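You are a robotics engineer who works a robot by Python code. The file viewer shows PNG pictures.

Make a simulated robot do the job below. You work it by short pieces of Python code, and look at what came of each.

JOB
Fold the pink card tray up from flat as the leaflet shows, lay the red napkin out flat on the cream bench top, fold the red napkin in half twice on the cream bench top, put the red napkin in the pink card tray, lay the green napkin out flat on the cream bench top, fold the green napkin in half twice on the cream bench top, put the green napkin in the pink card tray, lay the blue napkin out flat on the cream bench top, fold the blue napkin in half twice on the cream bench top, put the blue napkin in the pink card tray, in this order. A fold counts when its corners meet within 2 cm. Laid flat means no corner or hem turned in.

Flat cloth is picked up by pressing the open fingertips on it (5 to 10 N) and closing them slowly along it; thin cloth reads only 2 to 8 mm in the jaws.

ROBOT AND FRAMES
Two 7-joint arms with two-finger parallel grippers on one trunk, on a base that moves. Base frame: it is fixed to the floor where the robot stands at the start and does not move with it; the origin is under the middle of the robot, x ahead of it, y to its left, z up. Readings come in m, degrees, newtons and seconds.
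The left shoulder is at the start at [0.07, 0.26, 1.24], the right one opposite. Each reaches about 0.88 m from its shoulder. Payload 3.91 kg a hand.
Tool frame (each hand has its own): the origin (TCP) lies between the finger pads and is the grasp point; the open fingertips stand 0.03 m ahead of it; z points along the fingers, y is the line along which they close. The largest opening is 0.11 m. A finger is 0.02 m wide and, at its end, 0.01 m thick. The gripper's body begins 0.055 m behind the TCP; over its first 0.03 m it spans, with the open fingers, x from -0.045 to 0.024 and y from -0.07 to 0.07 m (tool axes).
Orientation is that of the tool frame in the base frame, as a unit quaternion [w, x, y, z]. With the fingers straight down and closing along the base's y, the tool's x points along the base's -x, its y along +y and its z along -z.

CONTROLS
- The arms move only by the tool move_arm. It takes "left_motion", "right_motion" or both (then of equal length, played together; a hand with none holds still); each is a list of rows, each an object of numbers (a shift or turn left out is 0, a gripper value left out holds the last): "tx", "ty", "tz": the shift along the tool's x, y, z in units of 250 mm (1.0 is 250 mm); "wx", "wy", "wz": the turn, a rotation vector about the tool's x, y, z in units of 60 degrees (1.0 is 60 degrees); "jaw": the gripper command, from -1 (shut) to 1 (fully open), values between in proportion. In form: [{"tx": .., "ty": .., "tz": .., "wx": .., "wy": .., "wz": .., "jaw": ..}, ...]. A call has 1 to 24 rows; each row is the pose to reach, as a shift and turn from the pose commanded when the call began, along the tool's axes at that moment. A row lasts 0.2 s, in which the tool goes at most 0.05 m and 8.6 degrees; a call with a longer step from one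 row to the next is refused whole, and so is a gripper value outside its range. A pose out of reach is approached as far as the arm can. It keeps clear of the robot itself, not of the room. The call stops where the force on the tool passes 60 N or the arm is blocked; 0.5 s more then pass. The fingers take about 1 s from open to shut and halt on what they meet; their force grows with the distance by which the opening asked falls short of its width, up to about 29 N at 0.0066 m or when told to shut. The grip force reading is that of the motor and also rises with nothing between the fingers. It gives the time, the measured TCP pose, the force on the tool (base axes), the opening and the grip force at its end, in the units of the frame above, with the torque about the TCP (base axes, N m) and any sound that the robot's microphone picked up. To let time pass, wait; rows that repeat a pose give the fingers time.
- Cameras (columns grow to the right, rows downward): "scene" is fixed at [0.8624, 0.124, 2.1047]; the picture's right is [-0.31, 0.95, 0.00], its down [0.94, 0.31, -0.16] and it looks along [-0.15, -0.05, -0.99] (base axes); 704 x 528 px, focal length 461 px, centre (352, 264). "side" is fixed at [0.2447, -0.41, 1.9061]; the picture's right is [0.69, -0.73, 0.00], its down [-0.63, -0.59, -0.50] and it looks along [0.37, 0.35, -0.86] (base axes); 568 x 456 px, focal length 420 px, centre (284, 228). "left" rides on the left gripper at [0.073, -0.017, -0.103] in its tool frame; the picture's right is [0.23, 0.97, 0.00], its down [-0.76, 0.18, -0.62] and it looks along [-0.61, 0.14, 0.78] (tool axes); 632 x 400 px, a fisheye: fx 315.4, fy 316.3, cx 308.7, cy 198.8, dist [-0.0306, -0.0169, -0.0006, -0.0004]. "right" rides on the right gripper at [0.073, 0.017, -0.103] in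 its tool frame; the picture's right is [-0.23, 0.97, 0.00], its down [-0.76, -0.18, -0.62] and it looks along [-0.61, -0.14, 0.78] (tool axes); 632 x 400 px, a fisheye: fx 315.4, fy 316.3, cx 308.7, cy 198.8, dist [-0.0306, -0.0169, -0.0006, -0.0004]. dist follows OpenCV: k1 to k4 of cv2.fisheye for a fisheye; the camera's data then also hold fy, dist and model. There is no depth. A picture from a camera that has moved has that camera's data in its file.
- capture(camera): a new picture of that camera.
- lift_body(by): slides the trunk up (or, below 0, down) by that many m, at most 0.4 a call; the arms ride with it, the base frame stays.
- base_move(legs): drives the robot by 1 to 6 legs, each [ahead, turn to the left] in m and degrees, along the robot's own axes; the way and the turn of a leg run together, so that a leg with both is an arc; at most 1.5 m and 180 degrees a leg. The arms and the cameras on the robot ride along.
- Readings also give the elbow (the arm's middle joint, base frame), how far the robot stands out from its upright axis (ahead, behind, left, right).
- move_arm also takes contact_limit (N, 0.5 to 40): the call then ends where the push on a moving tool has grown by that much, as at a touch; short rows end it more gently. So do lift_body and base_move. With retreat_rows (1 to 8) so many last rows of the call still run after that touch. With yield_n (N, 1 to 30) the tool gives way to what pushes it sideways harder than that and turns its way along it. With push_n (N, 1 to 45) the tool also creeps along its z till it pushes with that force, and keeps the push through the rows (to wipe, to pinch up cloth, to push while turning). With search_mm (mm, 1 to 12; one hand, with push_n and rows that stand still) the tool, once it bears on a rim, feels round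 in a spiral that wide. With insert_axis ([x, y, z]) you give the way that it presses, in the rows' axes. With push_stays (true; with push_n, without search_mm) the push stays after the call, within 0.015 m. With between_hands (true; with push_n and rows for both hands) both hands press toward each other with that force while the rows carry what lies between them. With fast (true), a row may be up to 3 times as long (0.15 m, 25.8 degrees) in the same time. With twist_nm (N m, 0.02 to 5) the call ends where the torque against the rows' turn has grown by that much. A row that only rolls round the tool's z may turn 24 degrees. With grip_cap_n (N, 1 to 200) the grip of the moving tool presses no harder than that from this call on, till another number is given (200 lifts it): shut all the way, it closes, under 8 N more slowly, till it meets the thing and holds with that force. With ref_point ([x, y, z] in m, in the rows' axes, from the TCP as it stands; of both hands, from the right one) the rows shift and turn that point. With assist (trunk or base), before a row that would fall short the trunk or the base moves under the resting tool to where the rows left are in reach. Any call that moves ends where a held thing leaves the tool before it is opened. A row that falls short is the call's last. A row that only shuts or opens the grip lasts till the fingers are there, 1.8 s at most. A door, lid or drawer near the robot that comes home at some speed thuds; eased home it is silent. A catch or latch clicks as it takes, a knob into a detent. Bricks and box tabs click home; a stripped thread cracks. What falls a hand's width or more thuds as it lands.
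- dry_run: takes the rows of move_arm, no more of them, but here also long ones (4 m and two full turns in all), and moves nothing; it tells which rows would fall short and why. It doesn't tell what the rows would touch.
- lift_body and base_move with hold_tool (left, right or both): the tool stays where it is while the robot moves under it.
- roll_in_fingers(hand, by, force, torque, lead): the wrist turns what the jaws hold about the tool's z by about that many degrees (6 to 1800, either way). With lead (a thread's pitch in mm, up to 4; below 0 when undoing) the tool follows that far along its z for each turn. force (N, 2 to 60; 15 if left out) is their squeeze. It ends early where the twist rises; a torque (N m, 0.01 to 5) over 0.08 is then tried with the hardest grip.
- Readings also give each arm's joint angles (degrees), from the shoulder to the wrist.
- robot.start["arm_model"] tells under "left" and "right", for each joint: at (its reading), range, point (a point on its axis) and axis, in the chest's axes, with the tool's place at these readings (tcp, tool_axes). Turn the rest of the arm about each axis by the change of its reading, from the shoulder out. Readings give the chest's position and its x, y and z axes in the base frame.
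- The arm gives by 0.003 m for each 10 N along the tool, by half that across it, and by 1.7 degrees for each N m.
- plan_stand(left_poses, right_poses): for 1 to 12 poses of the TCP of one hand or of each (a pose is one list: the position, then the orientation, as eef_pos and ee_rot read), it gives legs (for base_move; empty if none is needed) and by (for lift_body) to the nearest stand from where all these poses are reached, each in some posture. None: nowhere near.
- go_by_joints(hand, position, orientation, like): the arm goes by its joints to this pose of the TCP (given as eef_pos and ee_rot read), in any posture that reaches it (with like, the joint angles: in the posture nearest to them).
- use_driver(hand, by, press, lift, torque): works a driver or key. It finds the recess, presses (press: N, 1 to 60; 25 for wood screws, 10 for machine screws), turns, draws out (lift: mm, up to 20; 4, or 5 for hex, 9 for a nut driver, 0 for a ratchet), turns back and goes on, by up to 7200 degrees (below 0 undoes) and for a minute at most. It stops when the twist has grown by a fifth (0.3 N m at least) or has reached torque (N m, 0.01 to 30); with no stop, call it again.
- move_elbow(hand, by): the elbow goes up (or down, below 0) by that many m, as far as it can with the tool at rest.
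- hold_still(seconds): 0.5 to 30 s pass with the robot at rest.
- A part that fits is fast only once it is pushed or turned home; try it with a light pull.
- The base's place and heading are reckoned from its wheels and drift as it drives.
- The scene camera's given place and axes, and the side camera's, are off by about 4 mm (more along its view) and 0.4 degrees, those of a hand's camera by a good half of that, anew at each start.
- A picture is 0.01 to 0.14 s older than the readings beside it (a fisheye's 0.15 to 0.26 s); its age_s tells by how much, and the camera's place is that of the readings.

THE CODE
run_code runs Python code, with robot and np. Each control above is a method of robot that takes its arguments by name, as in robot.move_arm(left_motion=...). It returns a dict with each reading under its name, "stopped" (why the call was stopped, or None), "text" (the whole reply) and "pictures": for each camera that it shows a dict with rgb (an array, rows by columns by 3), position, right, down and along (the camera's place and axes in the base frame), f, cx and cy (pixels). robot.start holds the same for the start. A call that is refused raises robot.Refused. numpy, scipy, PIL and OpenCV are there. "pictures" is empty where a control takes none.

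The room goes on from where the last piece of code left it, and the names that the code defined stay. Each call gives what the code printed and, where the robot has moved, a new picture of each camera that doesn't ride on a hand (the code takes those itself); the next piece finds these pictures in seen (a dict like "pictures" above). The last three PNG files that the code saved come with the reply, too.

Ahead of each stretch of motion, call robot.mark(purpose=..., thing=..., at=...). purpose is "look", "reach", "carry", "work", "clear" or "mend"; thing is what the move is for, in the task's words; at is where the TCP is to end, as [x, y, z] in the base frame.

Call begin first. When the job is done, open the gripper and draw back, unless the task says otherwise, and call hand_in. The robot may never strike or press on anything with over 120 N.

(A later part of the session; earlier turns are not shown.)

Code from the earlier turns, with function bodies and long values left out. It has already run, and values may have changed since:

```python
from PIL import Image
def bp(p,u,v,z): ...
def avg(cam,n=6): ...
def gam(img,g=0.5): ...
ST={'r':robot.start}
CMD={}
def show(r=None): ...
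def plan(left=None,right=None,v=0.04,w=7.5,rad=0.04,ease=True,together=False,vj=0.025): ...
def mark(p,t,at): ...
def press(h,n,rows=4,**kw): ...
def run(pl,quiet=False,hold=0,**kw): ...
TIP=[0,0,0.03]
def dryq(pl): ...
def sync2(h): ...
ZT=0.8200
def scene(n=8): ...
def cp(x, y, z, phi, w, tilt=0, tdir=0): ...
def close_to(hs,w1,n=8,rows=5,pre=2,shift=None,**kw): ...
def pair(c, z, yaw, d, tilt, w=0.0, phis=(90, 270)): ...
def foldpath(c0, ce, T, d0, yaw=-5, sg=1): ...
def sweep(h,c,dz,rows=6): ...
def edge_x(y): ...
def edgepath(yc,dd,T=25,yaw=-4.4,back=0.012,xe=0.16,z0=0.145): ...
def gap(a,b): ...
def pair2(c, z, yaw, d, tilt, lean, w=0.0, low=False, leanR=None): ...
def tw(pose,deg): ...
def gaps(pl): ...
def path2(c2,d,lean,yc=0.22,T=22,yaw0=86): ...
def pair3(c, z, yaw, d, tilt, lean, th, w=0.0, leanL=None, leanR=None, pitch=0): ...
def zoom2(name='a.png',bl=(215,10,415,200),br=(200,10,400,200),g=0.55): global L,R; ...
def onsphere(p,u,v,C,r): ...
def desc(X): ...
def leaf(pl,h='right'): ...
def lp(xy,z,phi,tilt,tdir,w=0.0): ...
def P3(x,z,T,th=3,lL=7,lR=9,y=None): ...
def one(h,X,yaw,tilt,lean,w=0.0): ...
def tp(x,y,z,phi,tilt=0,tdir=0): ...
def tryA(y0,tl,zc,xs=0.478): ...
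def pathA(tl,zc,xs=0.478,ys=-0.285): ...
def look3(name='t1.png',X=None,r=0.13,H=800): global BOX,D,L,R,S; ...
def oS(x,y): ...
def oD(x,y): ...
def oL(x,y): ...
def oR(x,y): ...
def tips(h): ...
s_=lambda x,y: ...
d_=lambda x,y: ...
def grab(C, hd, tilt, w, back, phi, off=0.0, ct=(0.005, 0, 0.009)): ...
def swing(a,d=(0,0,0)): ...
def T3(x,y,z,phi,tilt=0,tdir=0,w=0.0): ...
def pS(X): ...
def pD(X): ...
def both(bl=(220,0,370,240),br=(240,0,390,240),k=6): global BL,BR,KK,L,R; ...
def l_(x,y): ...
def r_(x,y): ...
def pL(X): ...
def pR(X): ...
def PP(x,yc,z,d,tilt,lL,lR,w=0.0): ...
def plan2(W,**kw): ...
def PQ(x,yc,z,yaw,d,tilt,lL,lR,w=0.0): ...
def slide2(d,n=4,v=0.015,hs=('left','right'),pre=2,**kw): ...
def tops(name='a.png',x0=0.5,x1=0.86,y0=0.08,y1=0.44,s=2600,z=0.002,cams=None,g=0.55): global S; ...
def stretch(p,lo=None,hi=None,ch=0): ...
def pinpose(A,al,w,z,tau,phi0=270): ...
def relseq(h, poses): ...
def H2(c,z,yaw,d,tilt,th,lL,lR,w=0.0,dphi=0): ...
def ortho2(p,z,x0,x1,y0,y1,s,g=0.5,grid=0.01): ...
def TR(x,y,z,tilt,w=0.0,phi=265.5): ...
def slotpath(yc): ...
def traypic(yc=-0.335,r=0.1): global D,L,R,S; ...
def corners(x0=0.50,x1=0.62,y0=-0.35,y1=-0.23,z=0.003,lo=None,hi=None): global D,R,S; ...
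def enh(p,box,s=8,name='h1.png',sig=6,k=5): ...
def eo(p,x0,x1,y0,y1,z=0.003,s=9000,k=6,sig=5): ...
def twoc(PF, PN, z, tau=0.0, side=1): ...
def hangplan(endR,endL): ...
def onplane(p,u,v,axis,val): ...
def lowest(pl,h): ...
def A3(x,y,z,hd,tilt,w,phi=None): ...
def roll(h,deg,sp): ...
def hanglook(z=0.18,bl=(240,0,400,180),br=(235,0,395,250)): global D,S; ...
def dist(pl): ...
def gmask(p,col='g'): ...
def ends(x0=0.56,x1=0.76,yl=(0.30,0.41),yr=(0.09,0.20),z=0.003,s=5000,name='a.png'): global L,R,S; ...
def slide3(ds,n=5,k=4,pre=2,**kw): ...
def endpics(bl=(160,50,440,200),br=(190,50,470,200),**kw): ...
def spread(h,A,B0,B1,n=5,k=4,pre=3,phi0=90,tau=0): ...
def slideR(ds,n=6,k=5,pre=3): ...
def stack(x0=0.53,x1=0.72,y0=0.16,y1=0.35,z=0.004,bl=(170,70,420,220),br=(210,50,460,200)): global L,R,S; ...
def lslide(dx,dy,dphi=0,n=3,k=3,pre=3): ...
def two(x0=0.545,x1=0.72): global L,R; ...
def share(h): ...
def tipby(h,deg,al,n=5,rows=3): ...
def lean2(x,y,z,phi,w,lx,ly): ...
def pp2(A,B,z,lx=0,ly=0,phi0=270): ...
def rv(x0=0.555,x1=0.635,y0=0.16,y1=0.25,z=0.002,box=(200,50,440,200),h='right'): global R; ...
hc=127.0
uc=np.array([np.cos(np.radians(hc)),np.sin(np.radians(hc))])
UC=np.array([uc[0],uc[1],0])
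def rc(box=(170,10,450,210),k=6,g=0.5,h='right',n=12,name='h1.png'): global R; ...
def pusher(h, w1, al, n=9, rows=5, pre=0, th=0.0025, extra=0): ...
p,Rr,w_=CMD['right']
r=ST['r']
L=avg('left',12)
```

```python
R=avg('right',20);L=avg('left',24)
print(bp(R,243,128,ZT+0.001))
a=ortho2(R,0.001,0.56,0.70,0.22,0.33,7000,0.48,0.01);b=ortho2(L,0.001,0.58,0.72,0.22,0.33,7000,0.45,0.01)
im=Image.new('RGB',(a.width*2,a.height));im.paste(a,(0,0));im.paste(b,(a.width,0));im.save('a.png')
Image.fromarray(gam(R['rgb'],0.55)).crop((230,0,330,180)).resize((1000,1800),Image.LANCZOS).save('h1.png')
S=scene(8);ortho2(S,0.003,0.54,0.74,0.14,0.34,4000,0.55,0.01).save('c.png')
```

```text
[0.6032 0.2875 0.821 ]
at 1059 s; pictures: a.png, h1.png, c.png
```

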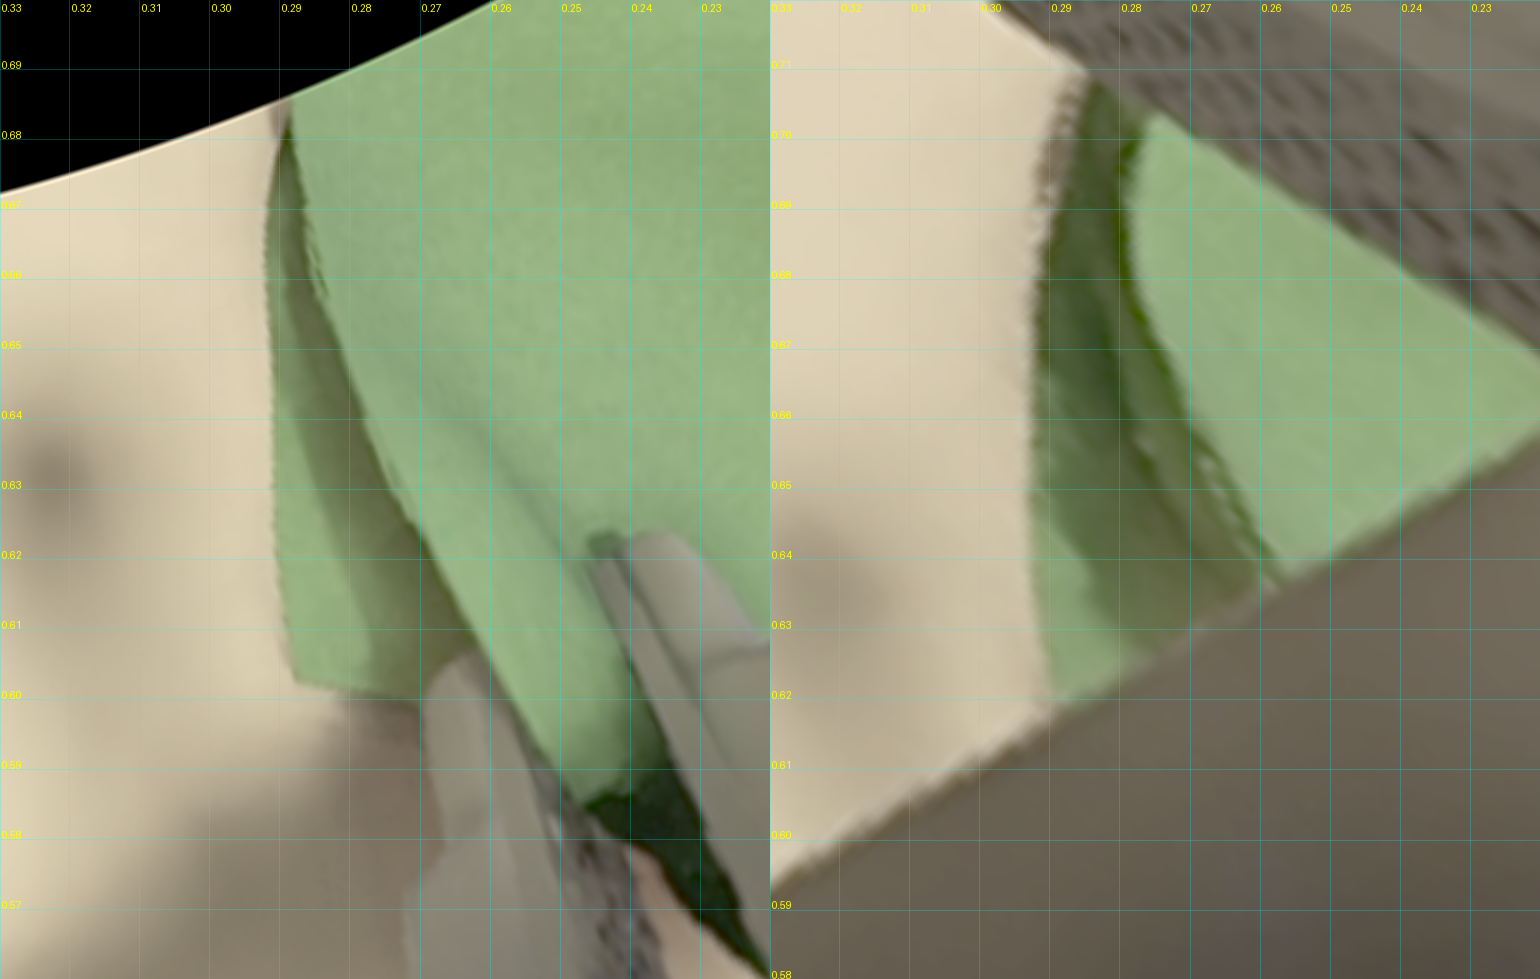

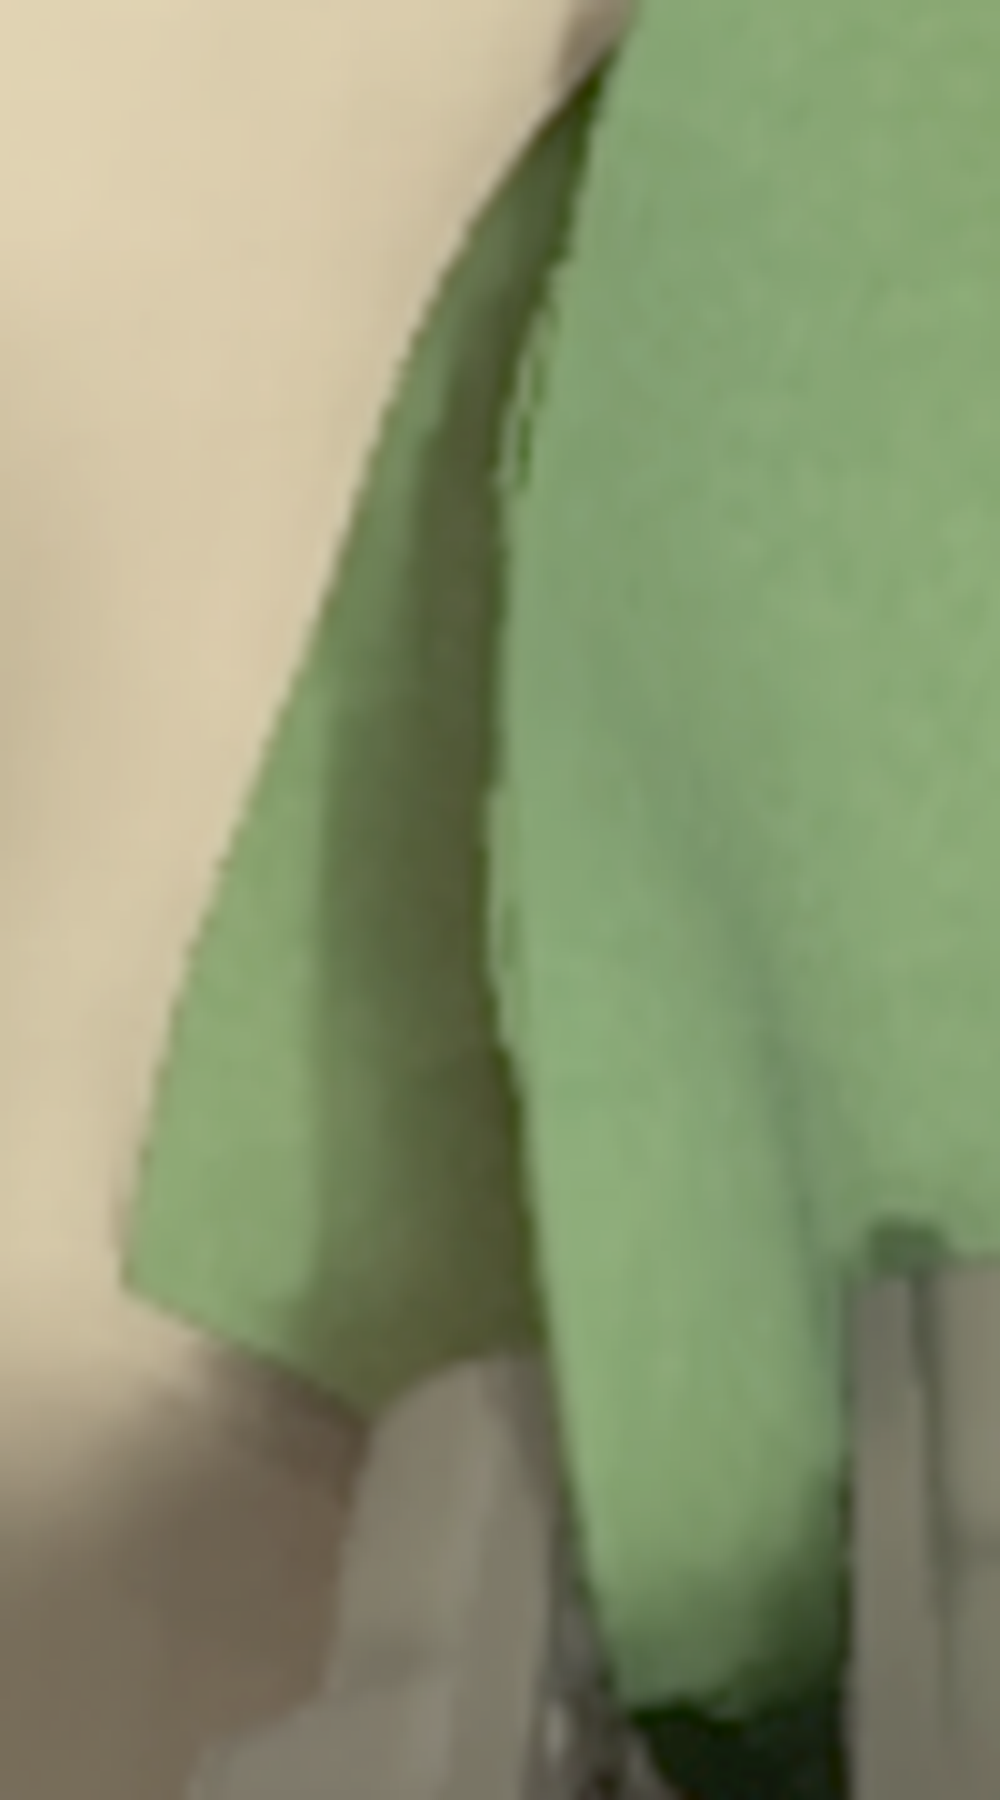

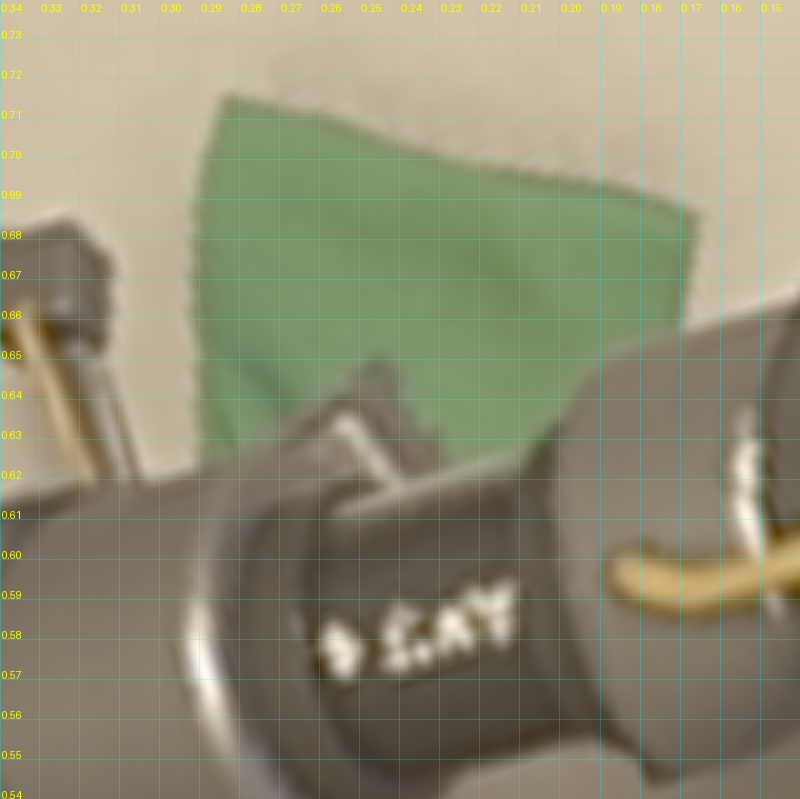

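```python
p,Rr,w_=CMD['right'];t=p+Rr.apply(TIP)
W=[T3(0.6245,0.2585,0.018,270+hc,-4,hc),T3(0.624,0.2595,0.0045,270+hc,-2,hc)]
mark('mend','green napkin',W[-1][0]);run(plan(right=W,v=0.012),quiet=True)
c2=np.array([0.624,0.2595])+uc*0.026
W=[T3(*(np.array([0.624,0.2595])+uc*0.004),0.005,270+hc,-1,hc,0.019),T3(c2[0],c2[1],0.007,270+hc,2,hc,0.062)]
run(plan(right=W,v=0.008,vj=0.012),quiet=True);rc(name='b.png')
W=[T3(c2[0],c2[1],0.035,270+hc,0,hc,0.064)]
run(plan(right=W,v=0.015));rc()
ortho2(R,0.002,0.55,0.70,0.17,0.33,6000,0.48,0.01).save('a.png')
```

```text
t 1063.9 stopped None {}
left [0.7491 0.3815 0.9502] z [-0.003 -0.003 -1.   ] phi 30.1 F [0.6, -0.1, -0.2] w 0.0501 g 0.0 
    q [86.9, 17.0, -119.6, 90.0, -59.4, -2.8, -0.4] el [0.6282, 0.5418, 1.336]
right [0.6092 0.2802 0.8832] z [ 0.004 -0.005 -1.   ] phi 36.9 F [0.1, 1.3, 0.0] w 0.0637 g 0.0 
    q [69.5, -17.3, -113.6, 78.5, -69.5, -16.0, -16.3] el [0.6951, 0.0823, 1.2329]
at 1064 s; pictures: scene, side, b.png, h1.png, a.png
```

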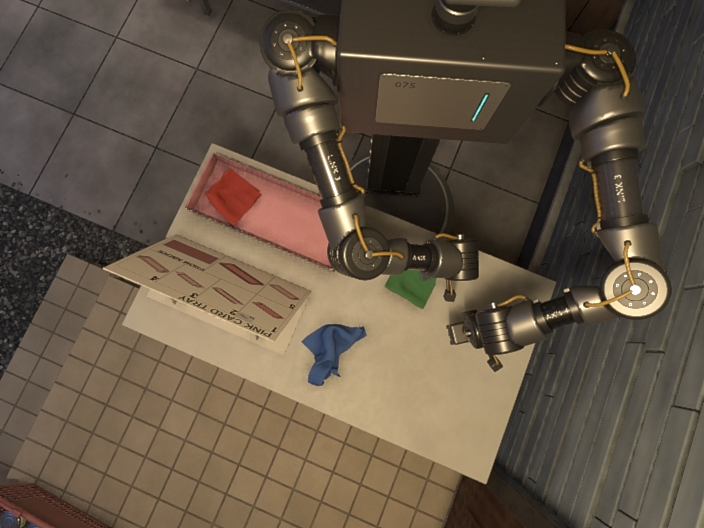

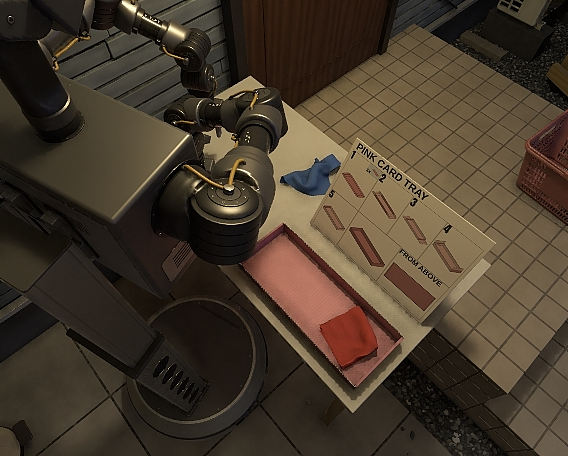

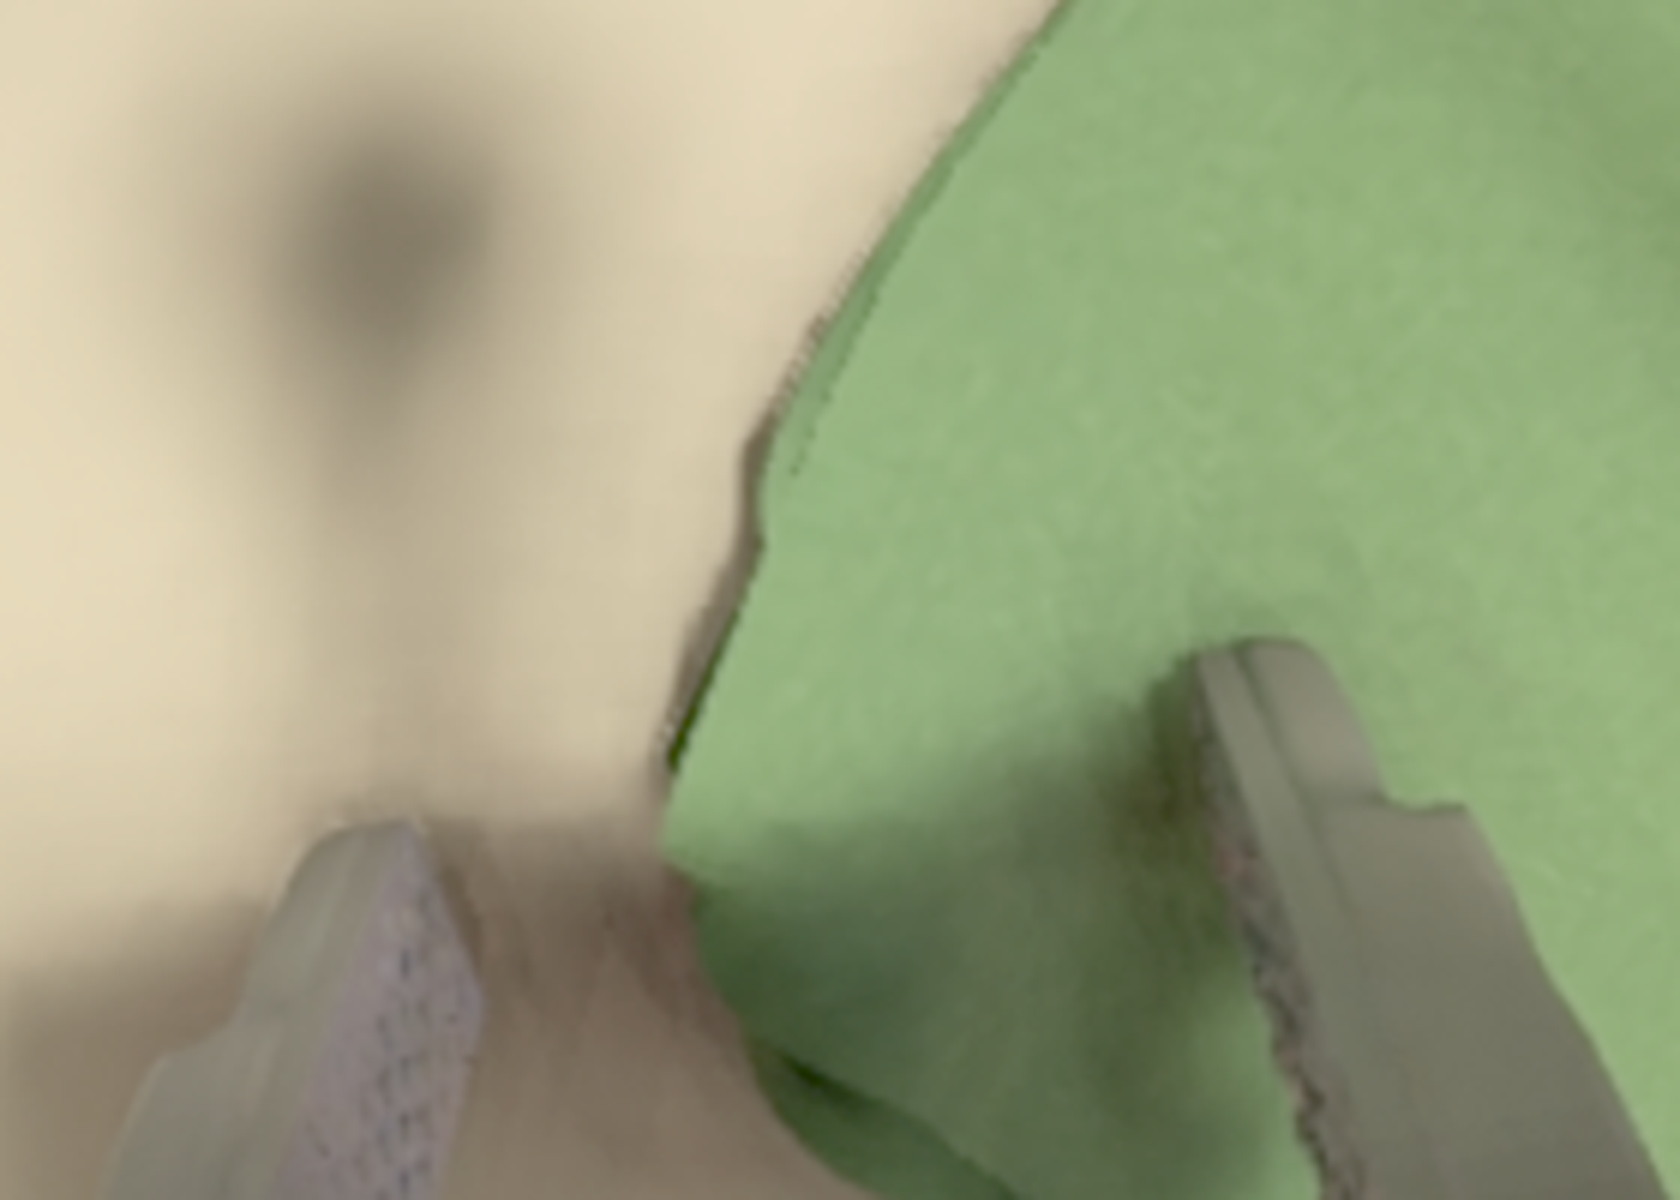

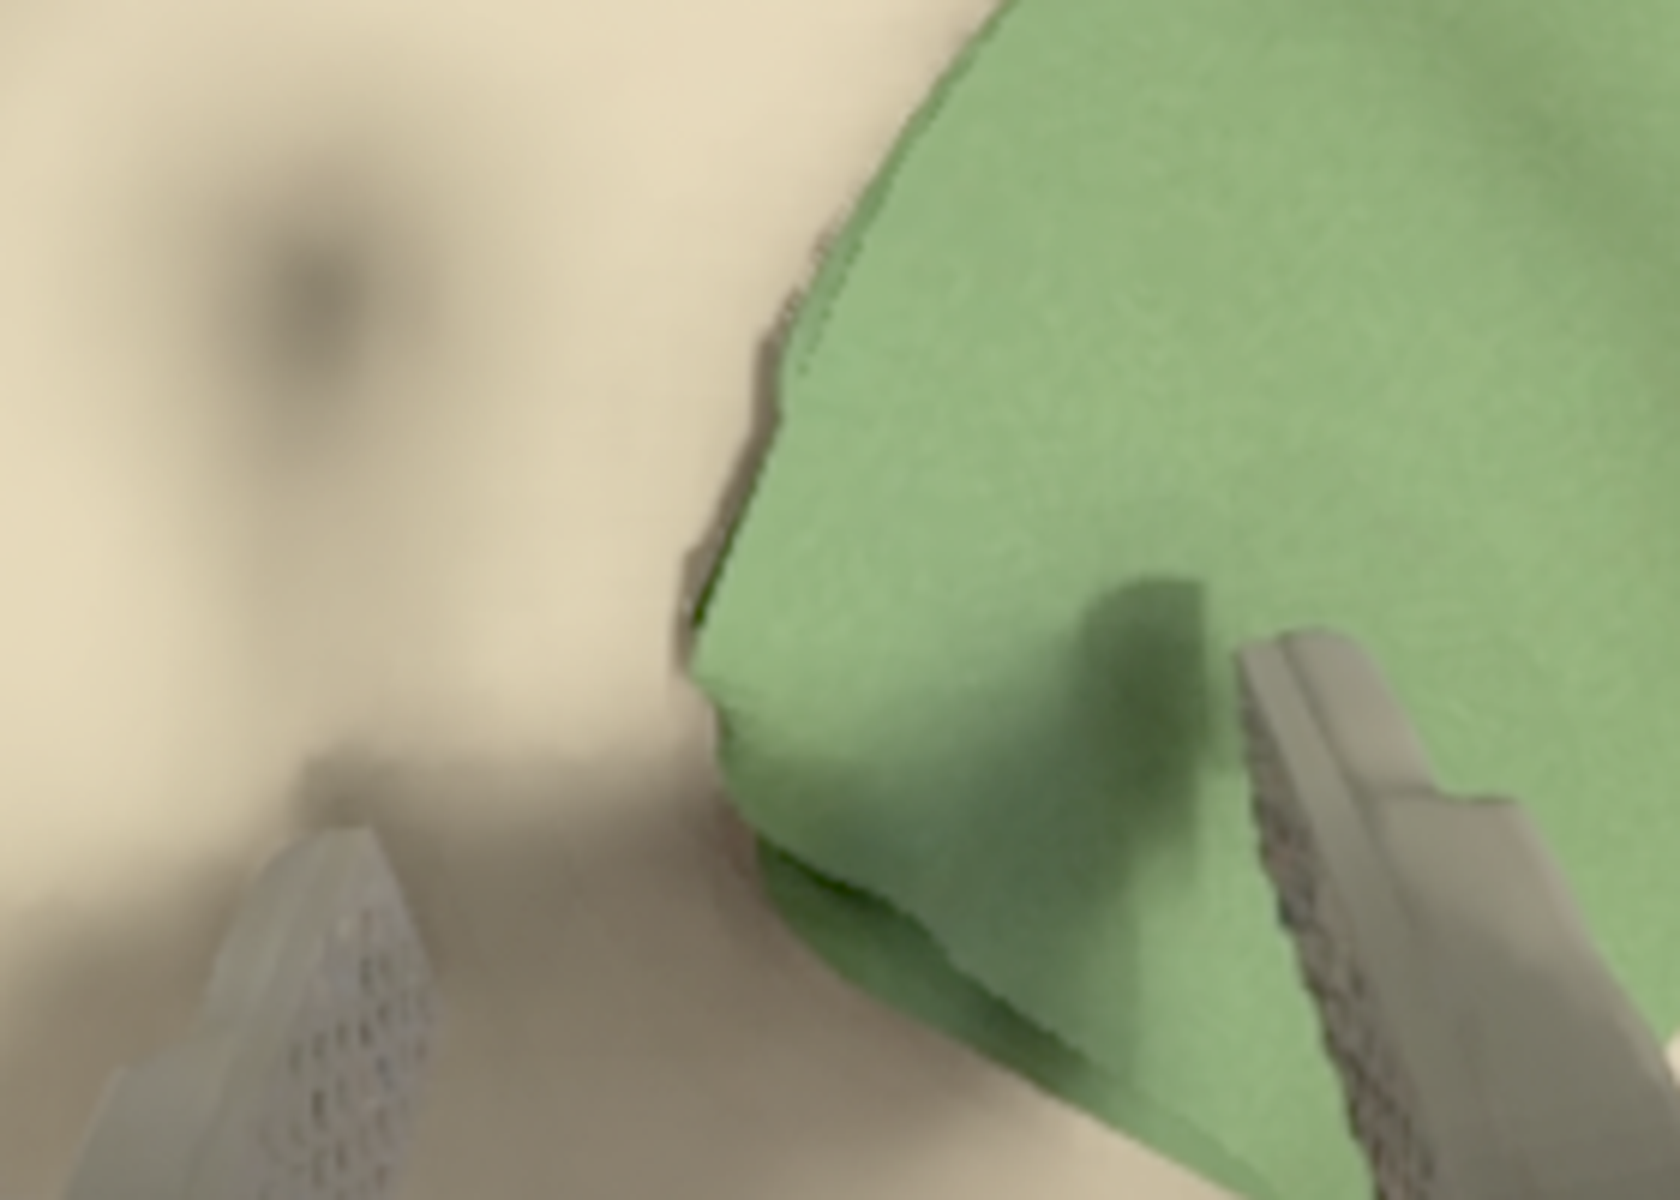

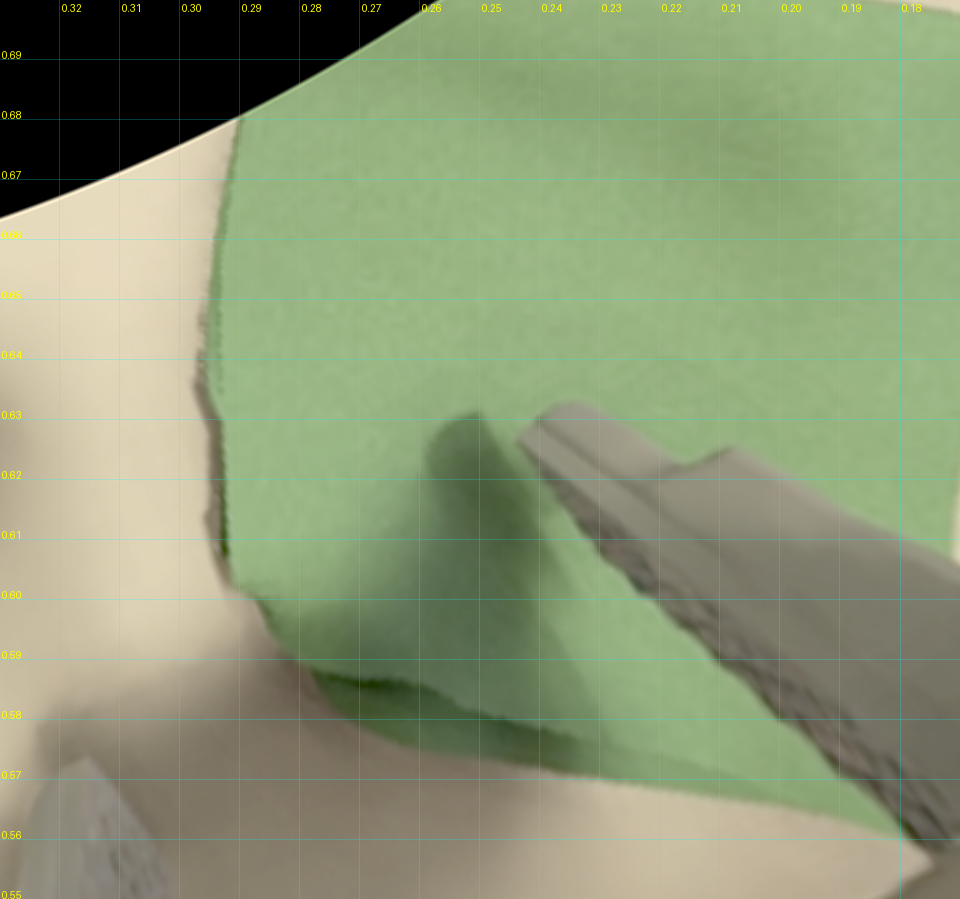

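```python
WR=[cp(0.615,0.23,0.05,345,0.06),cp(0.622,0.15,0.045,262,0.075,8,85)]
pl=plan(right=WR,v=0.03,w=8.4,rad=0.02);print(len(pl['right']),dryq(pl))
mark('mend','green napkin',WR[-1][0]);run(pl)
stack(0.54,0.74,0.14,0.34,z=0.002,bl=(200,140,450,290),br=(190,90,440,240))
```

```text
18 every row is in reach
t 1068.1 stopped None {}
left [0.749  0.3815 0.9502] z [-0.003 -0.003 -1.   ] phi 30.1 F [0.0, -0.1, 0.4] w 0.0501 g 0.1 
    q [87.1, 17.1, -119.5, 90.3, -59.6, -2.7, -0.2] el [0.6279, 0.5463, 1.3361]
right [0.6227 0.1463 0.8968] z [ 0.014  0.139 -0.99 ] phi -98.1 F [-0.1, -0.5, -0.3] w 0.0775 g 0.0 
    q [66.4, 9.2, -108.2, 110.7, -69.5, -33.4, 119.4] el [0.7526, -0.0814, 1.2081]
at 1068 s; pictures: scene, side, a.png, h1.png, c.png
```

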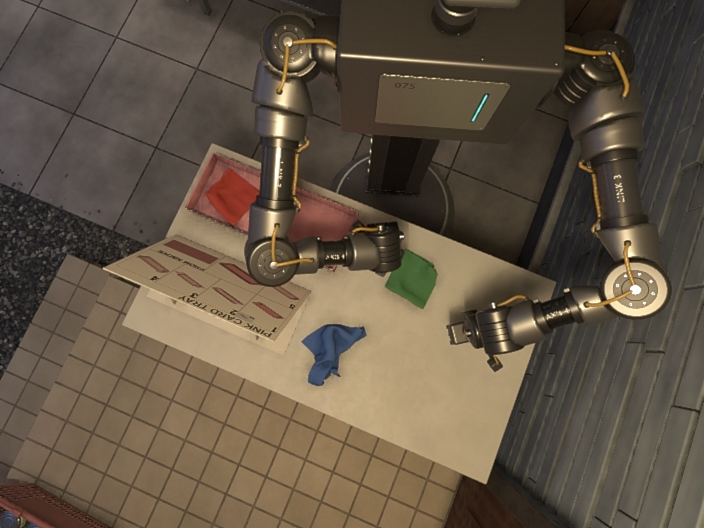

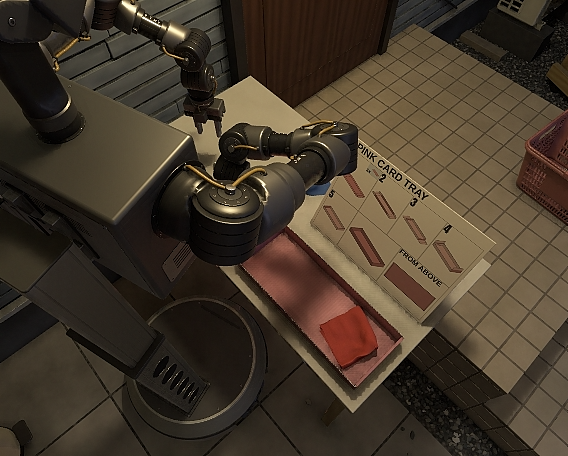

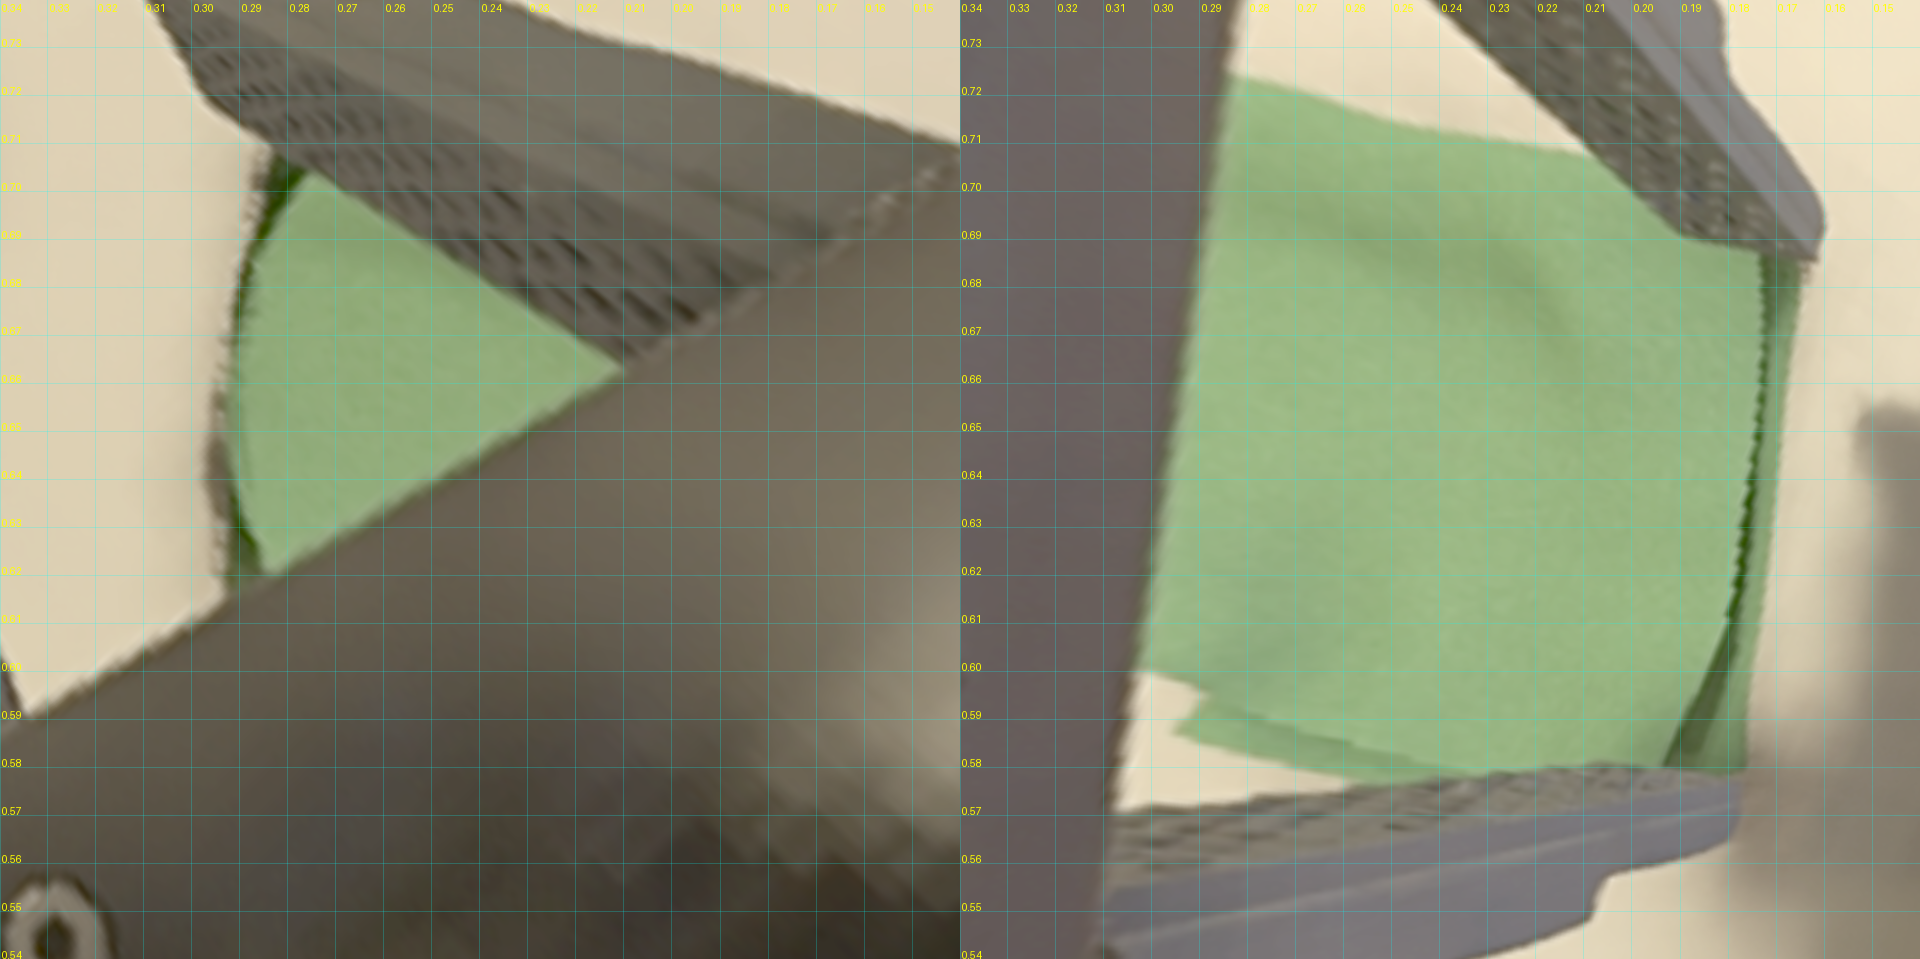

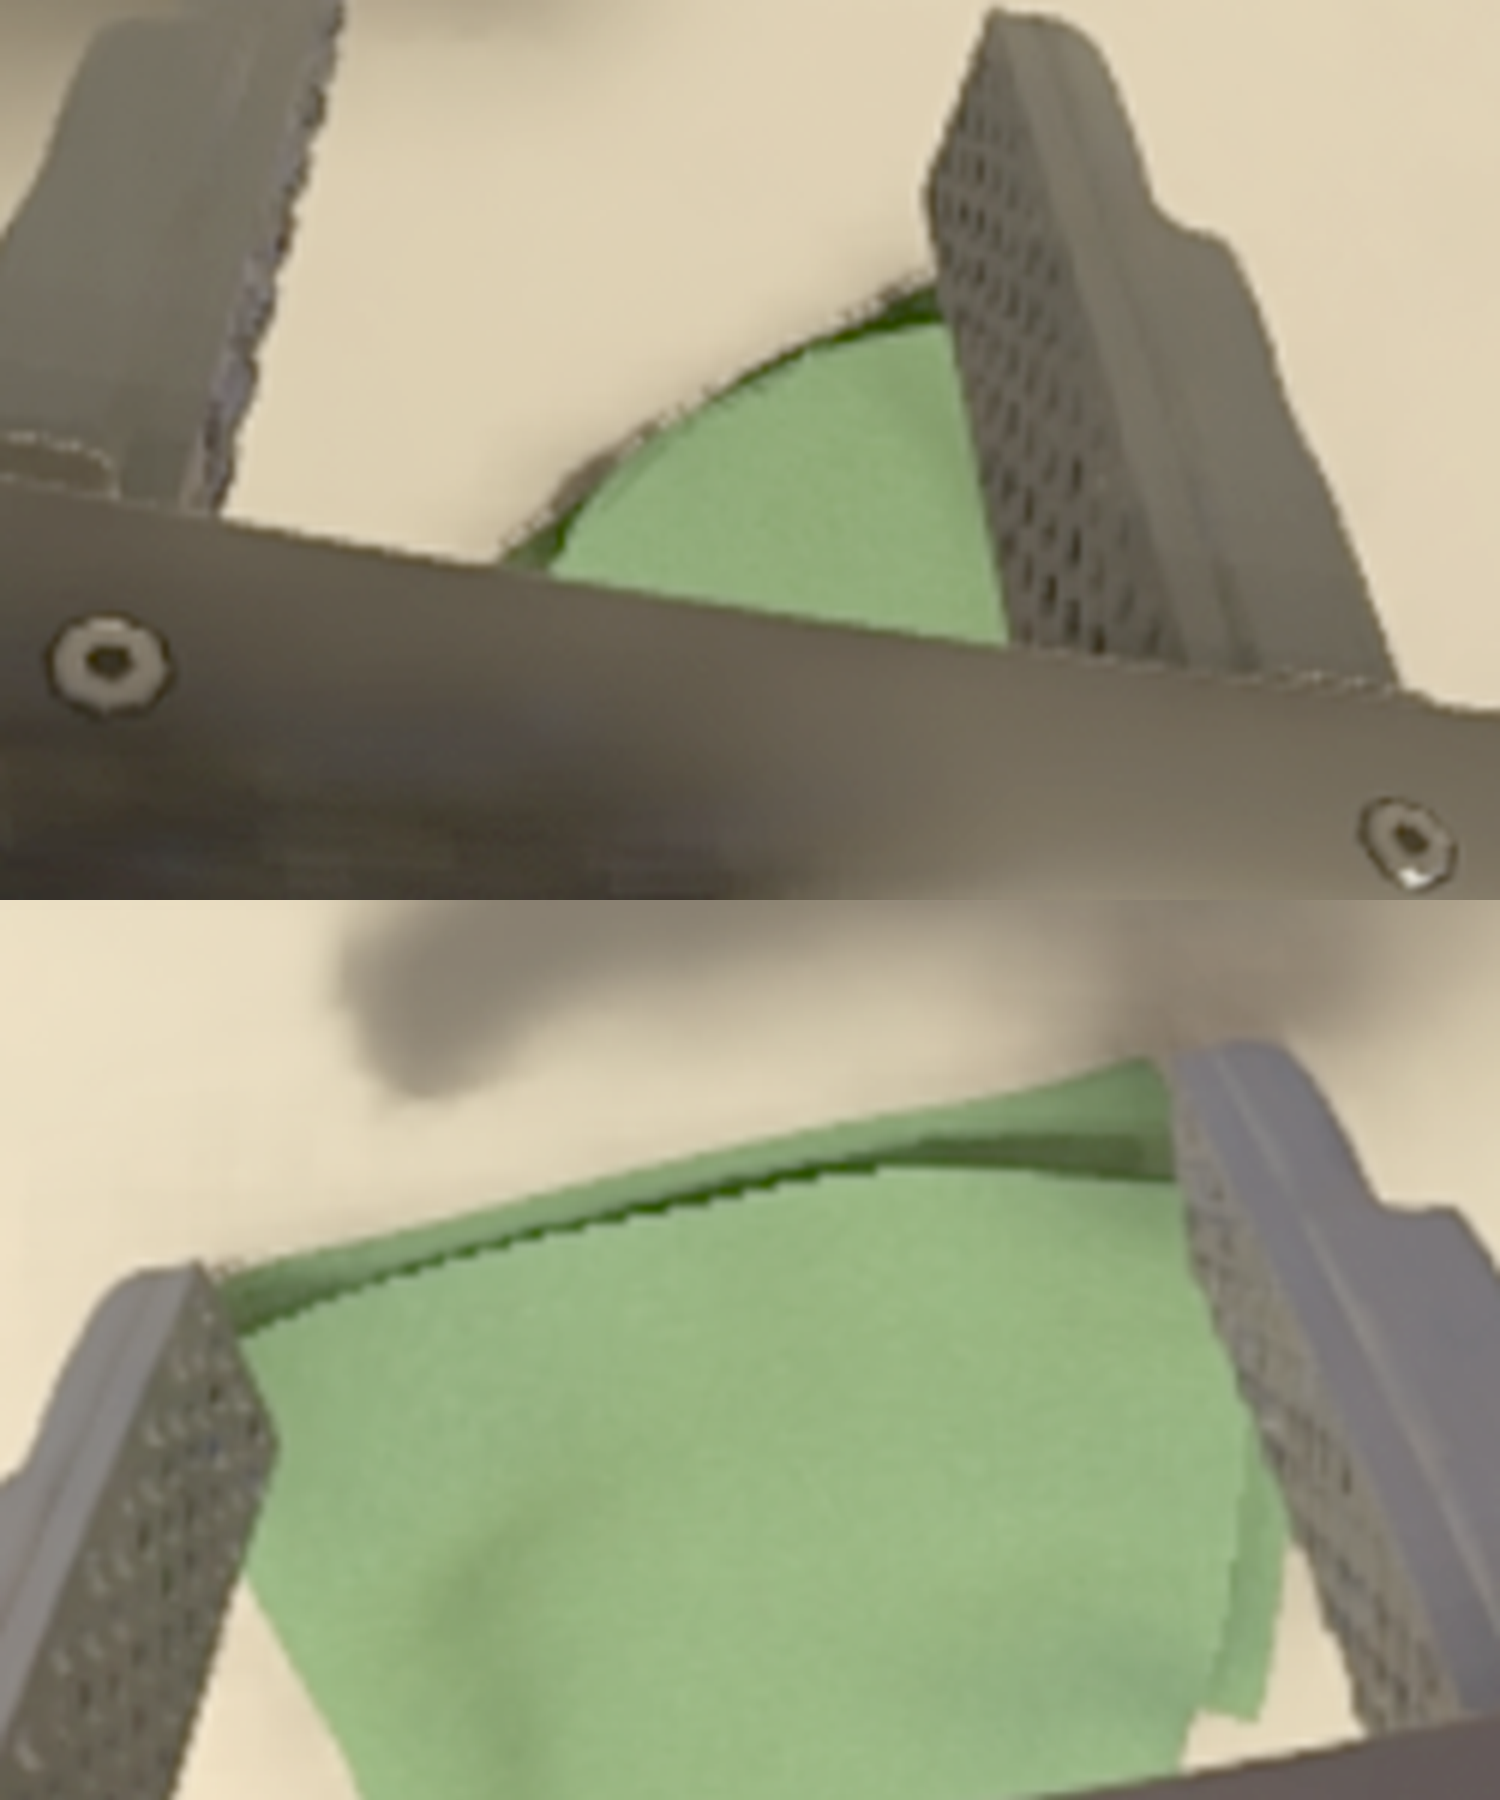

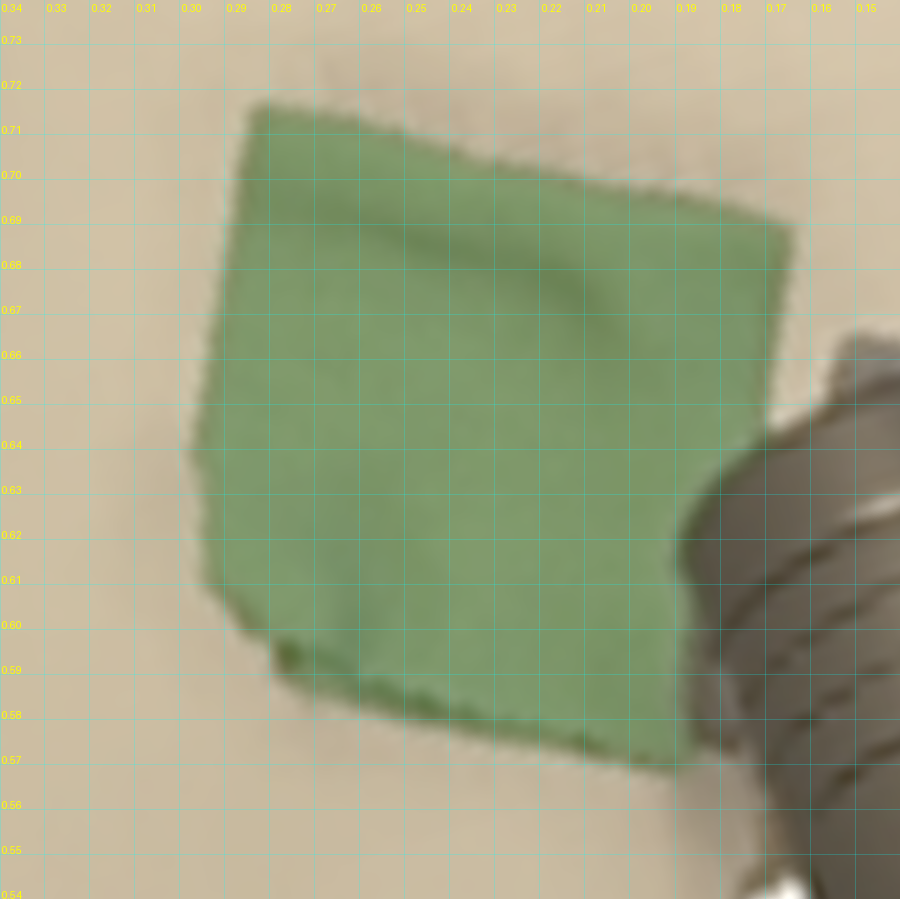

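```python
A=(0.586,0.173);B0=(0.661,0.179)
WR=[pp2((A[0],A[1]-0.006),B0,0.022,3,-1),pp2((A[0],A[1]-0.003),B0,0.008,2,-1.3),pp2(A,B0,0.002,1.1,-1.3)]
pl=plan(right=WR,v=0.012,w=6,rad=0.004);print(dryq(pl))
run(pl,quiet=True);press('right',6,rows=4);sync2('right');show();share('right')
rv(0.55,0.72,0.14,0.26,0.002,box=(170,50,450,220))
```

```text
every row is in reach
  >> stops so far: 2, the hardest at 84 N
t 1071.2 stopped None {}
left [0.7489 0.3813 0.9502] z [-0.003 -0.003 -1.   ] phi 30.1 F [0.6, -1.0, 0.1] w 0.0501 g 0.1 
    q [86.9, 17.0, -119.6, 90.0, -59.4, -2.8, -0.4] el [0.6319, 0.5441, 1.3359]
right [0.6255 0.1761 0.8522] z [ 0.017 -0.026 -1.   ] phi -85.7 F [0.9, -0.3, 6.7] w 0.0605 g 0.1 
    q [66.6, -3.4, -115.9, 92.7, -68.6, -24.9, 106.3] el [0.73, -0.0009, 1.2083]
right F [ 0.9 -0.3  6.7] T [0.   0.14 0.01] centre of push (tool x,y) -0.0041 0.0252 base [0.6005 0.1775 0.8217]
at 1071 s; pictures: scene, side
```

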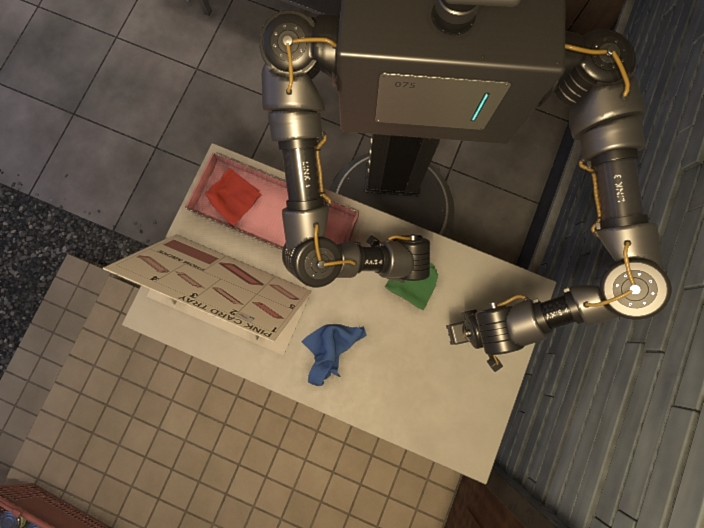

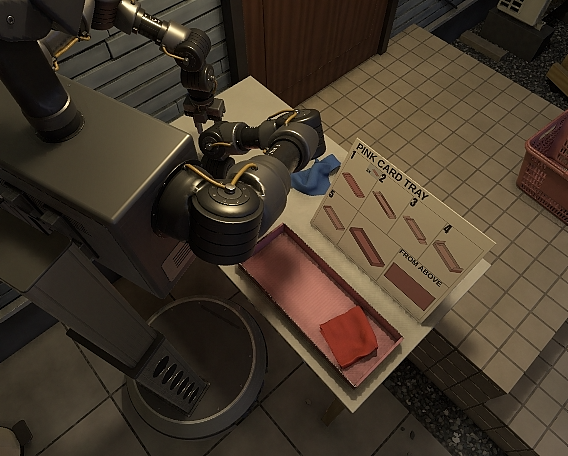

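```python
rc(box=(190,50,450,220),k=6)
ortho2(R,0.002,0.55,0.72,0.14,0.26,6000,0.48,0.01).save('a.png')
```

```text
at 1071 s; pictures: h1.png, a.png
```

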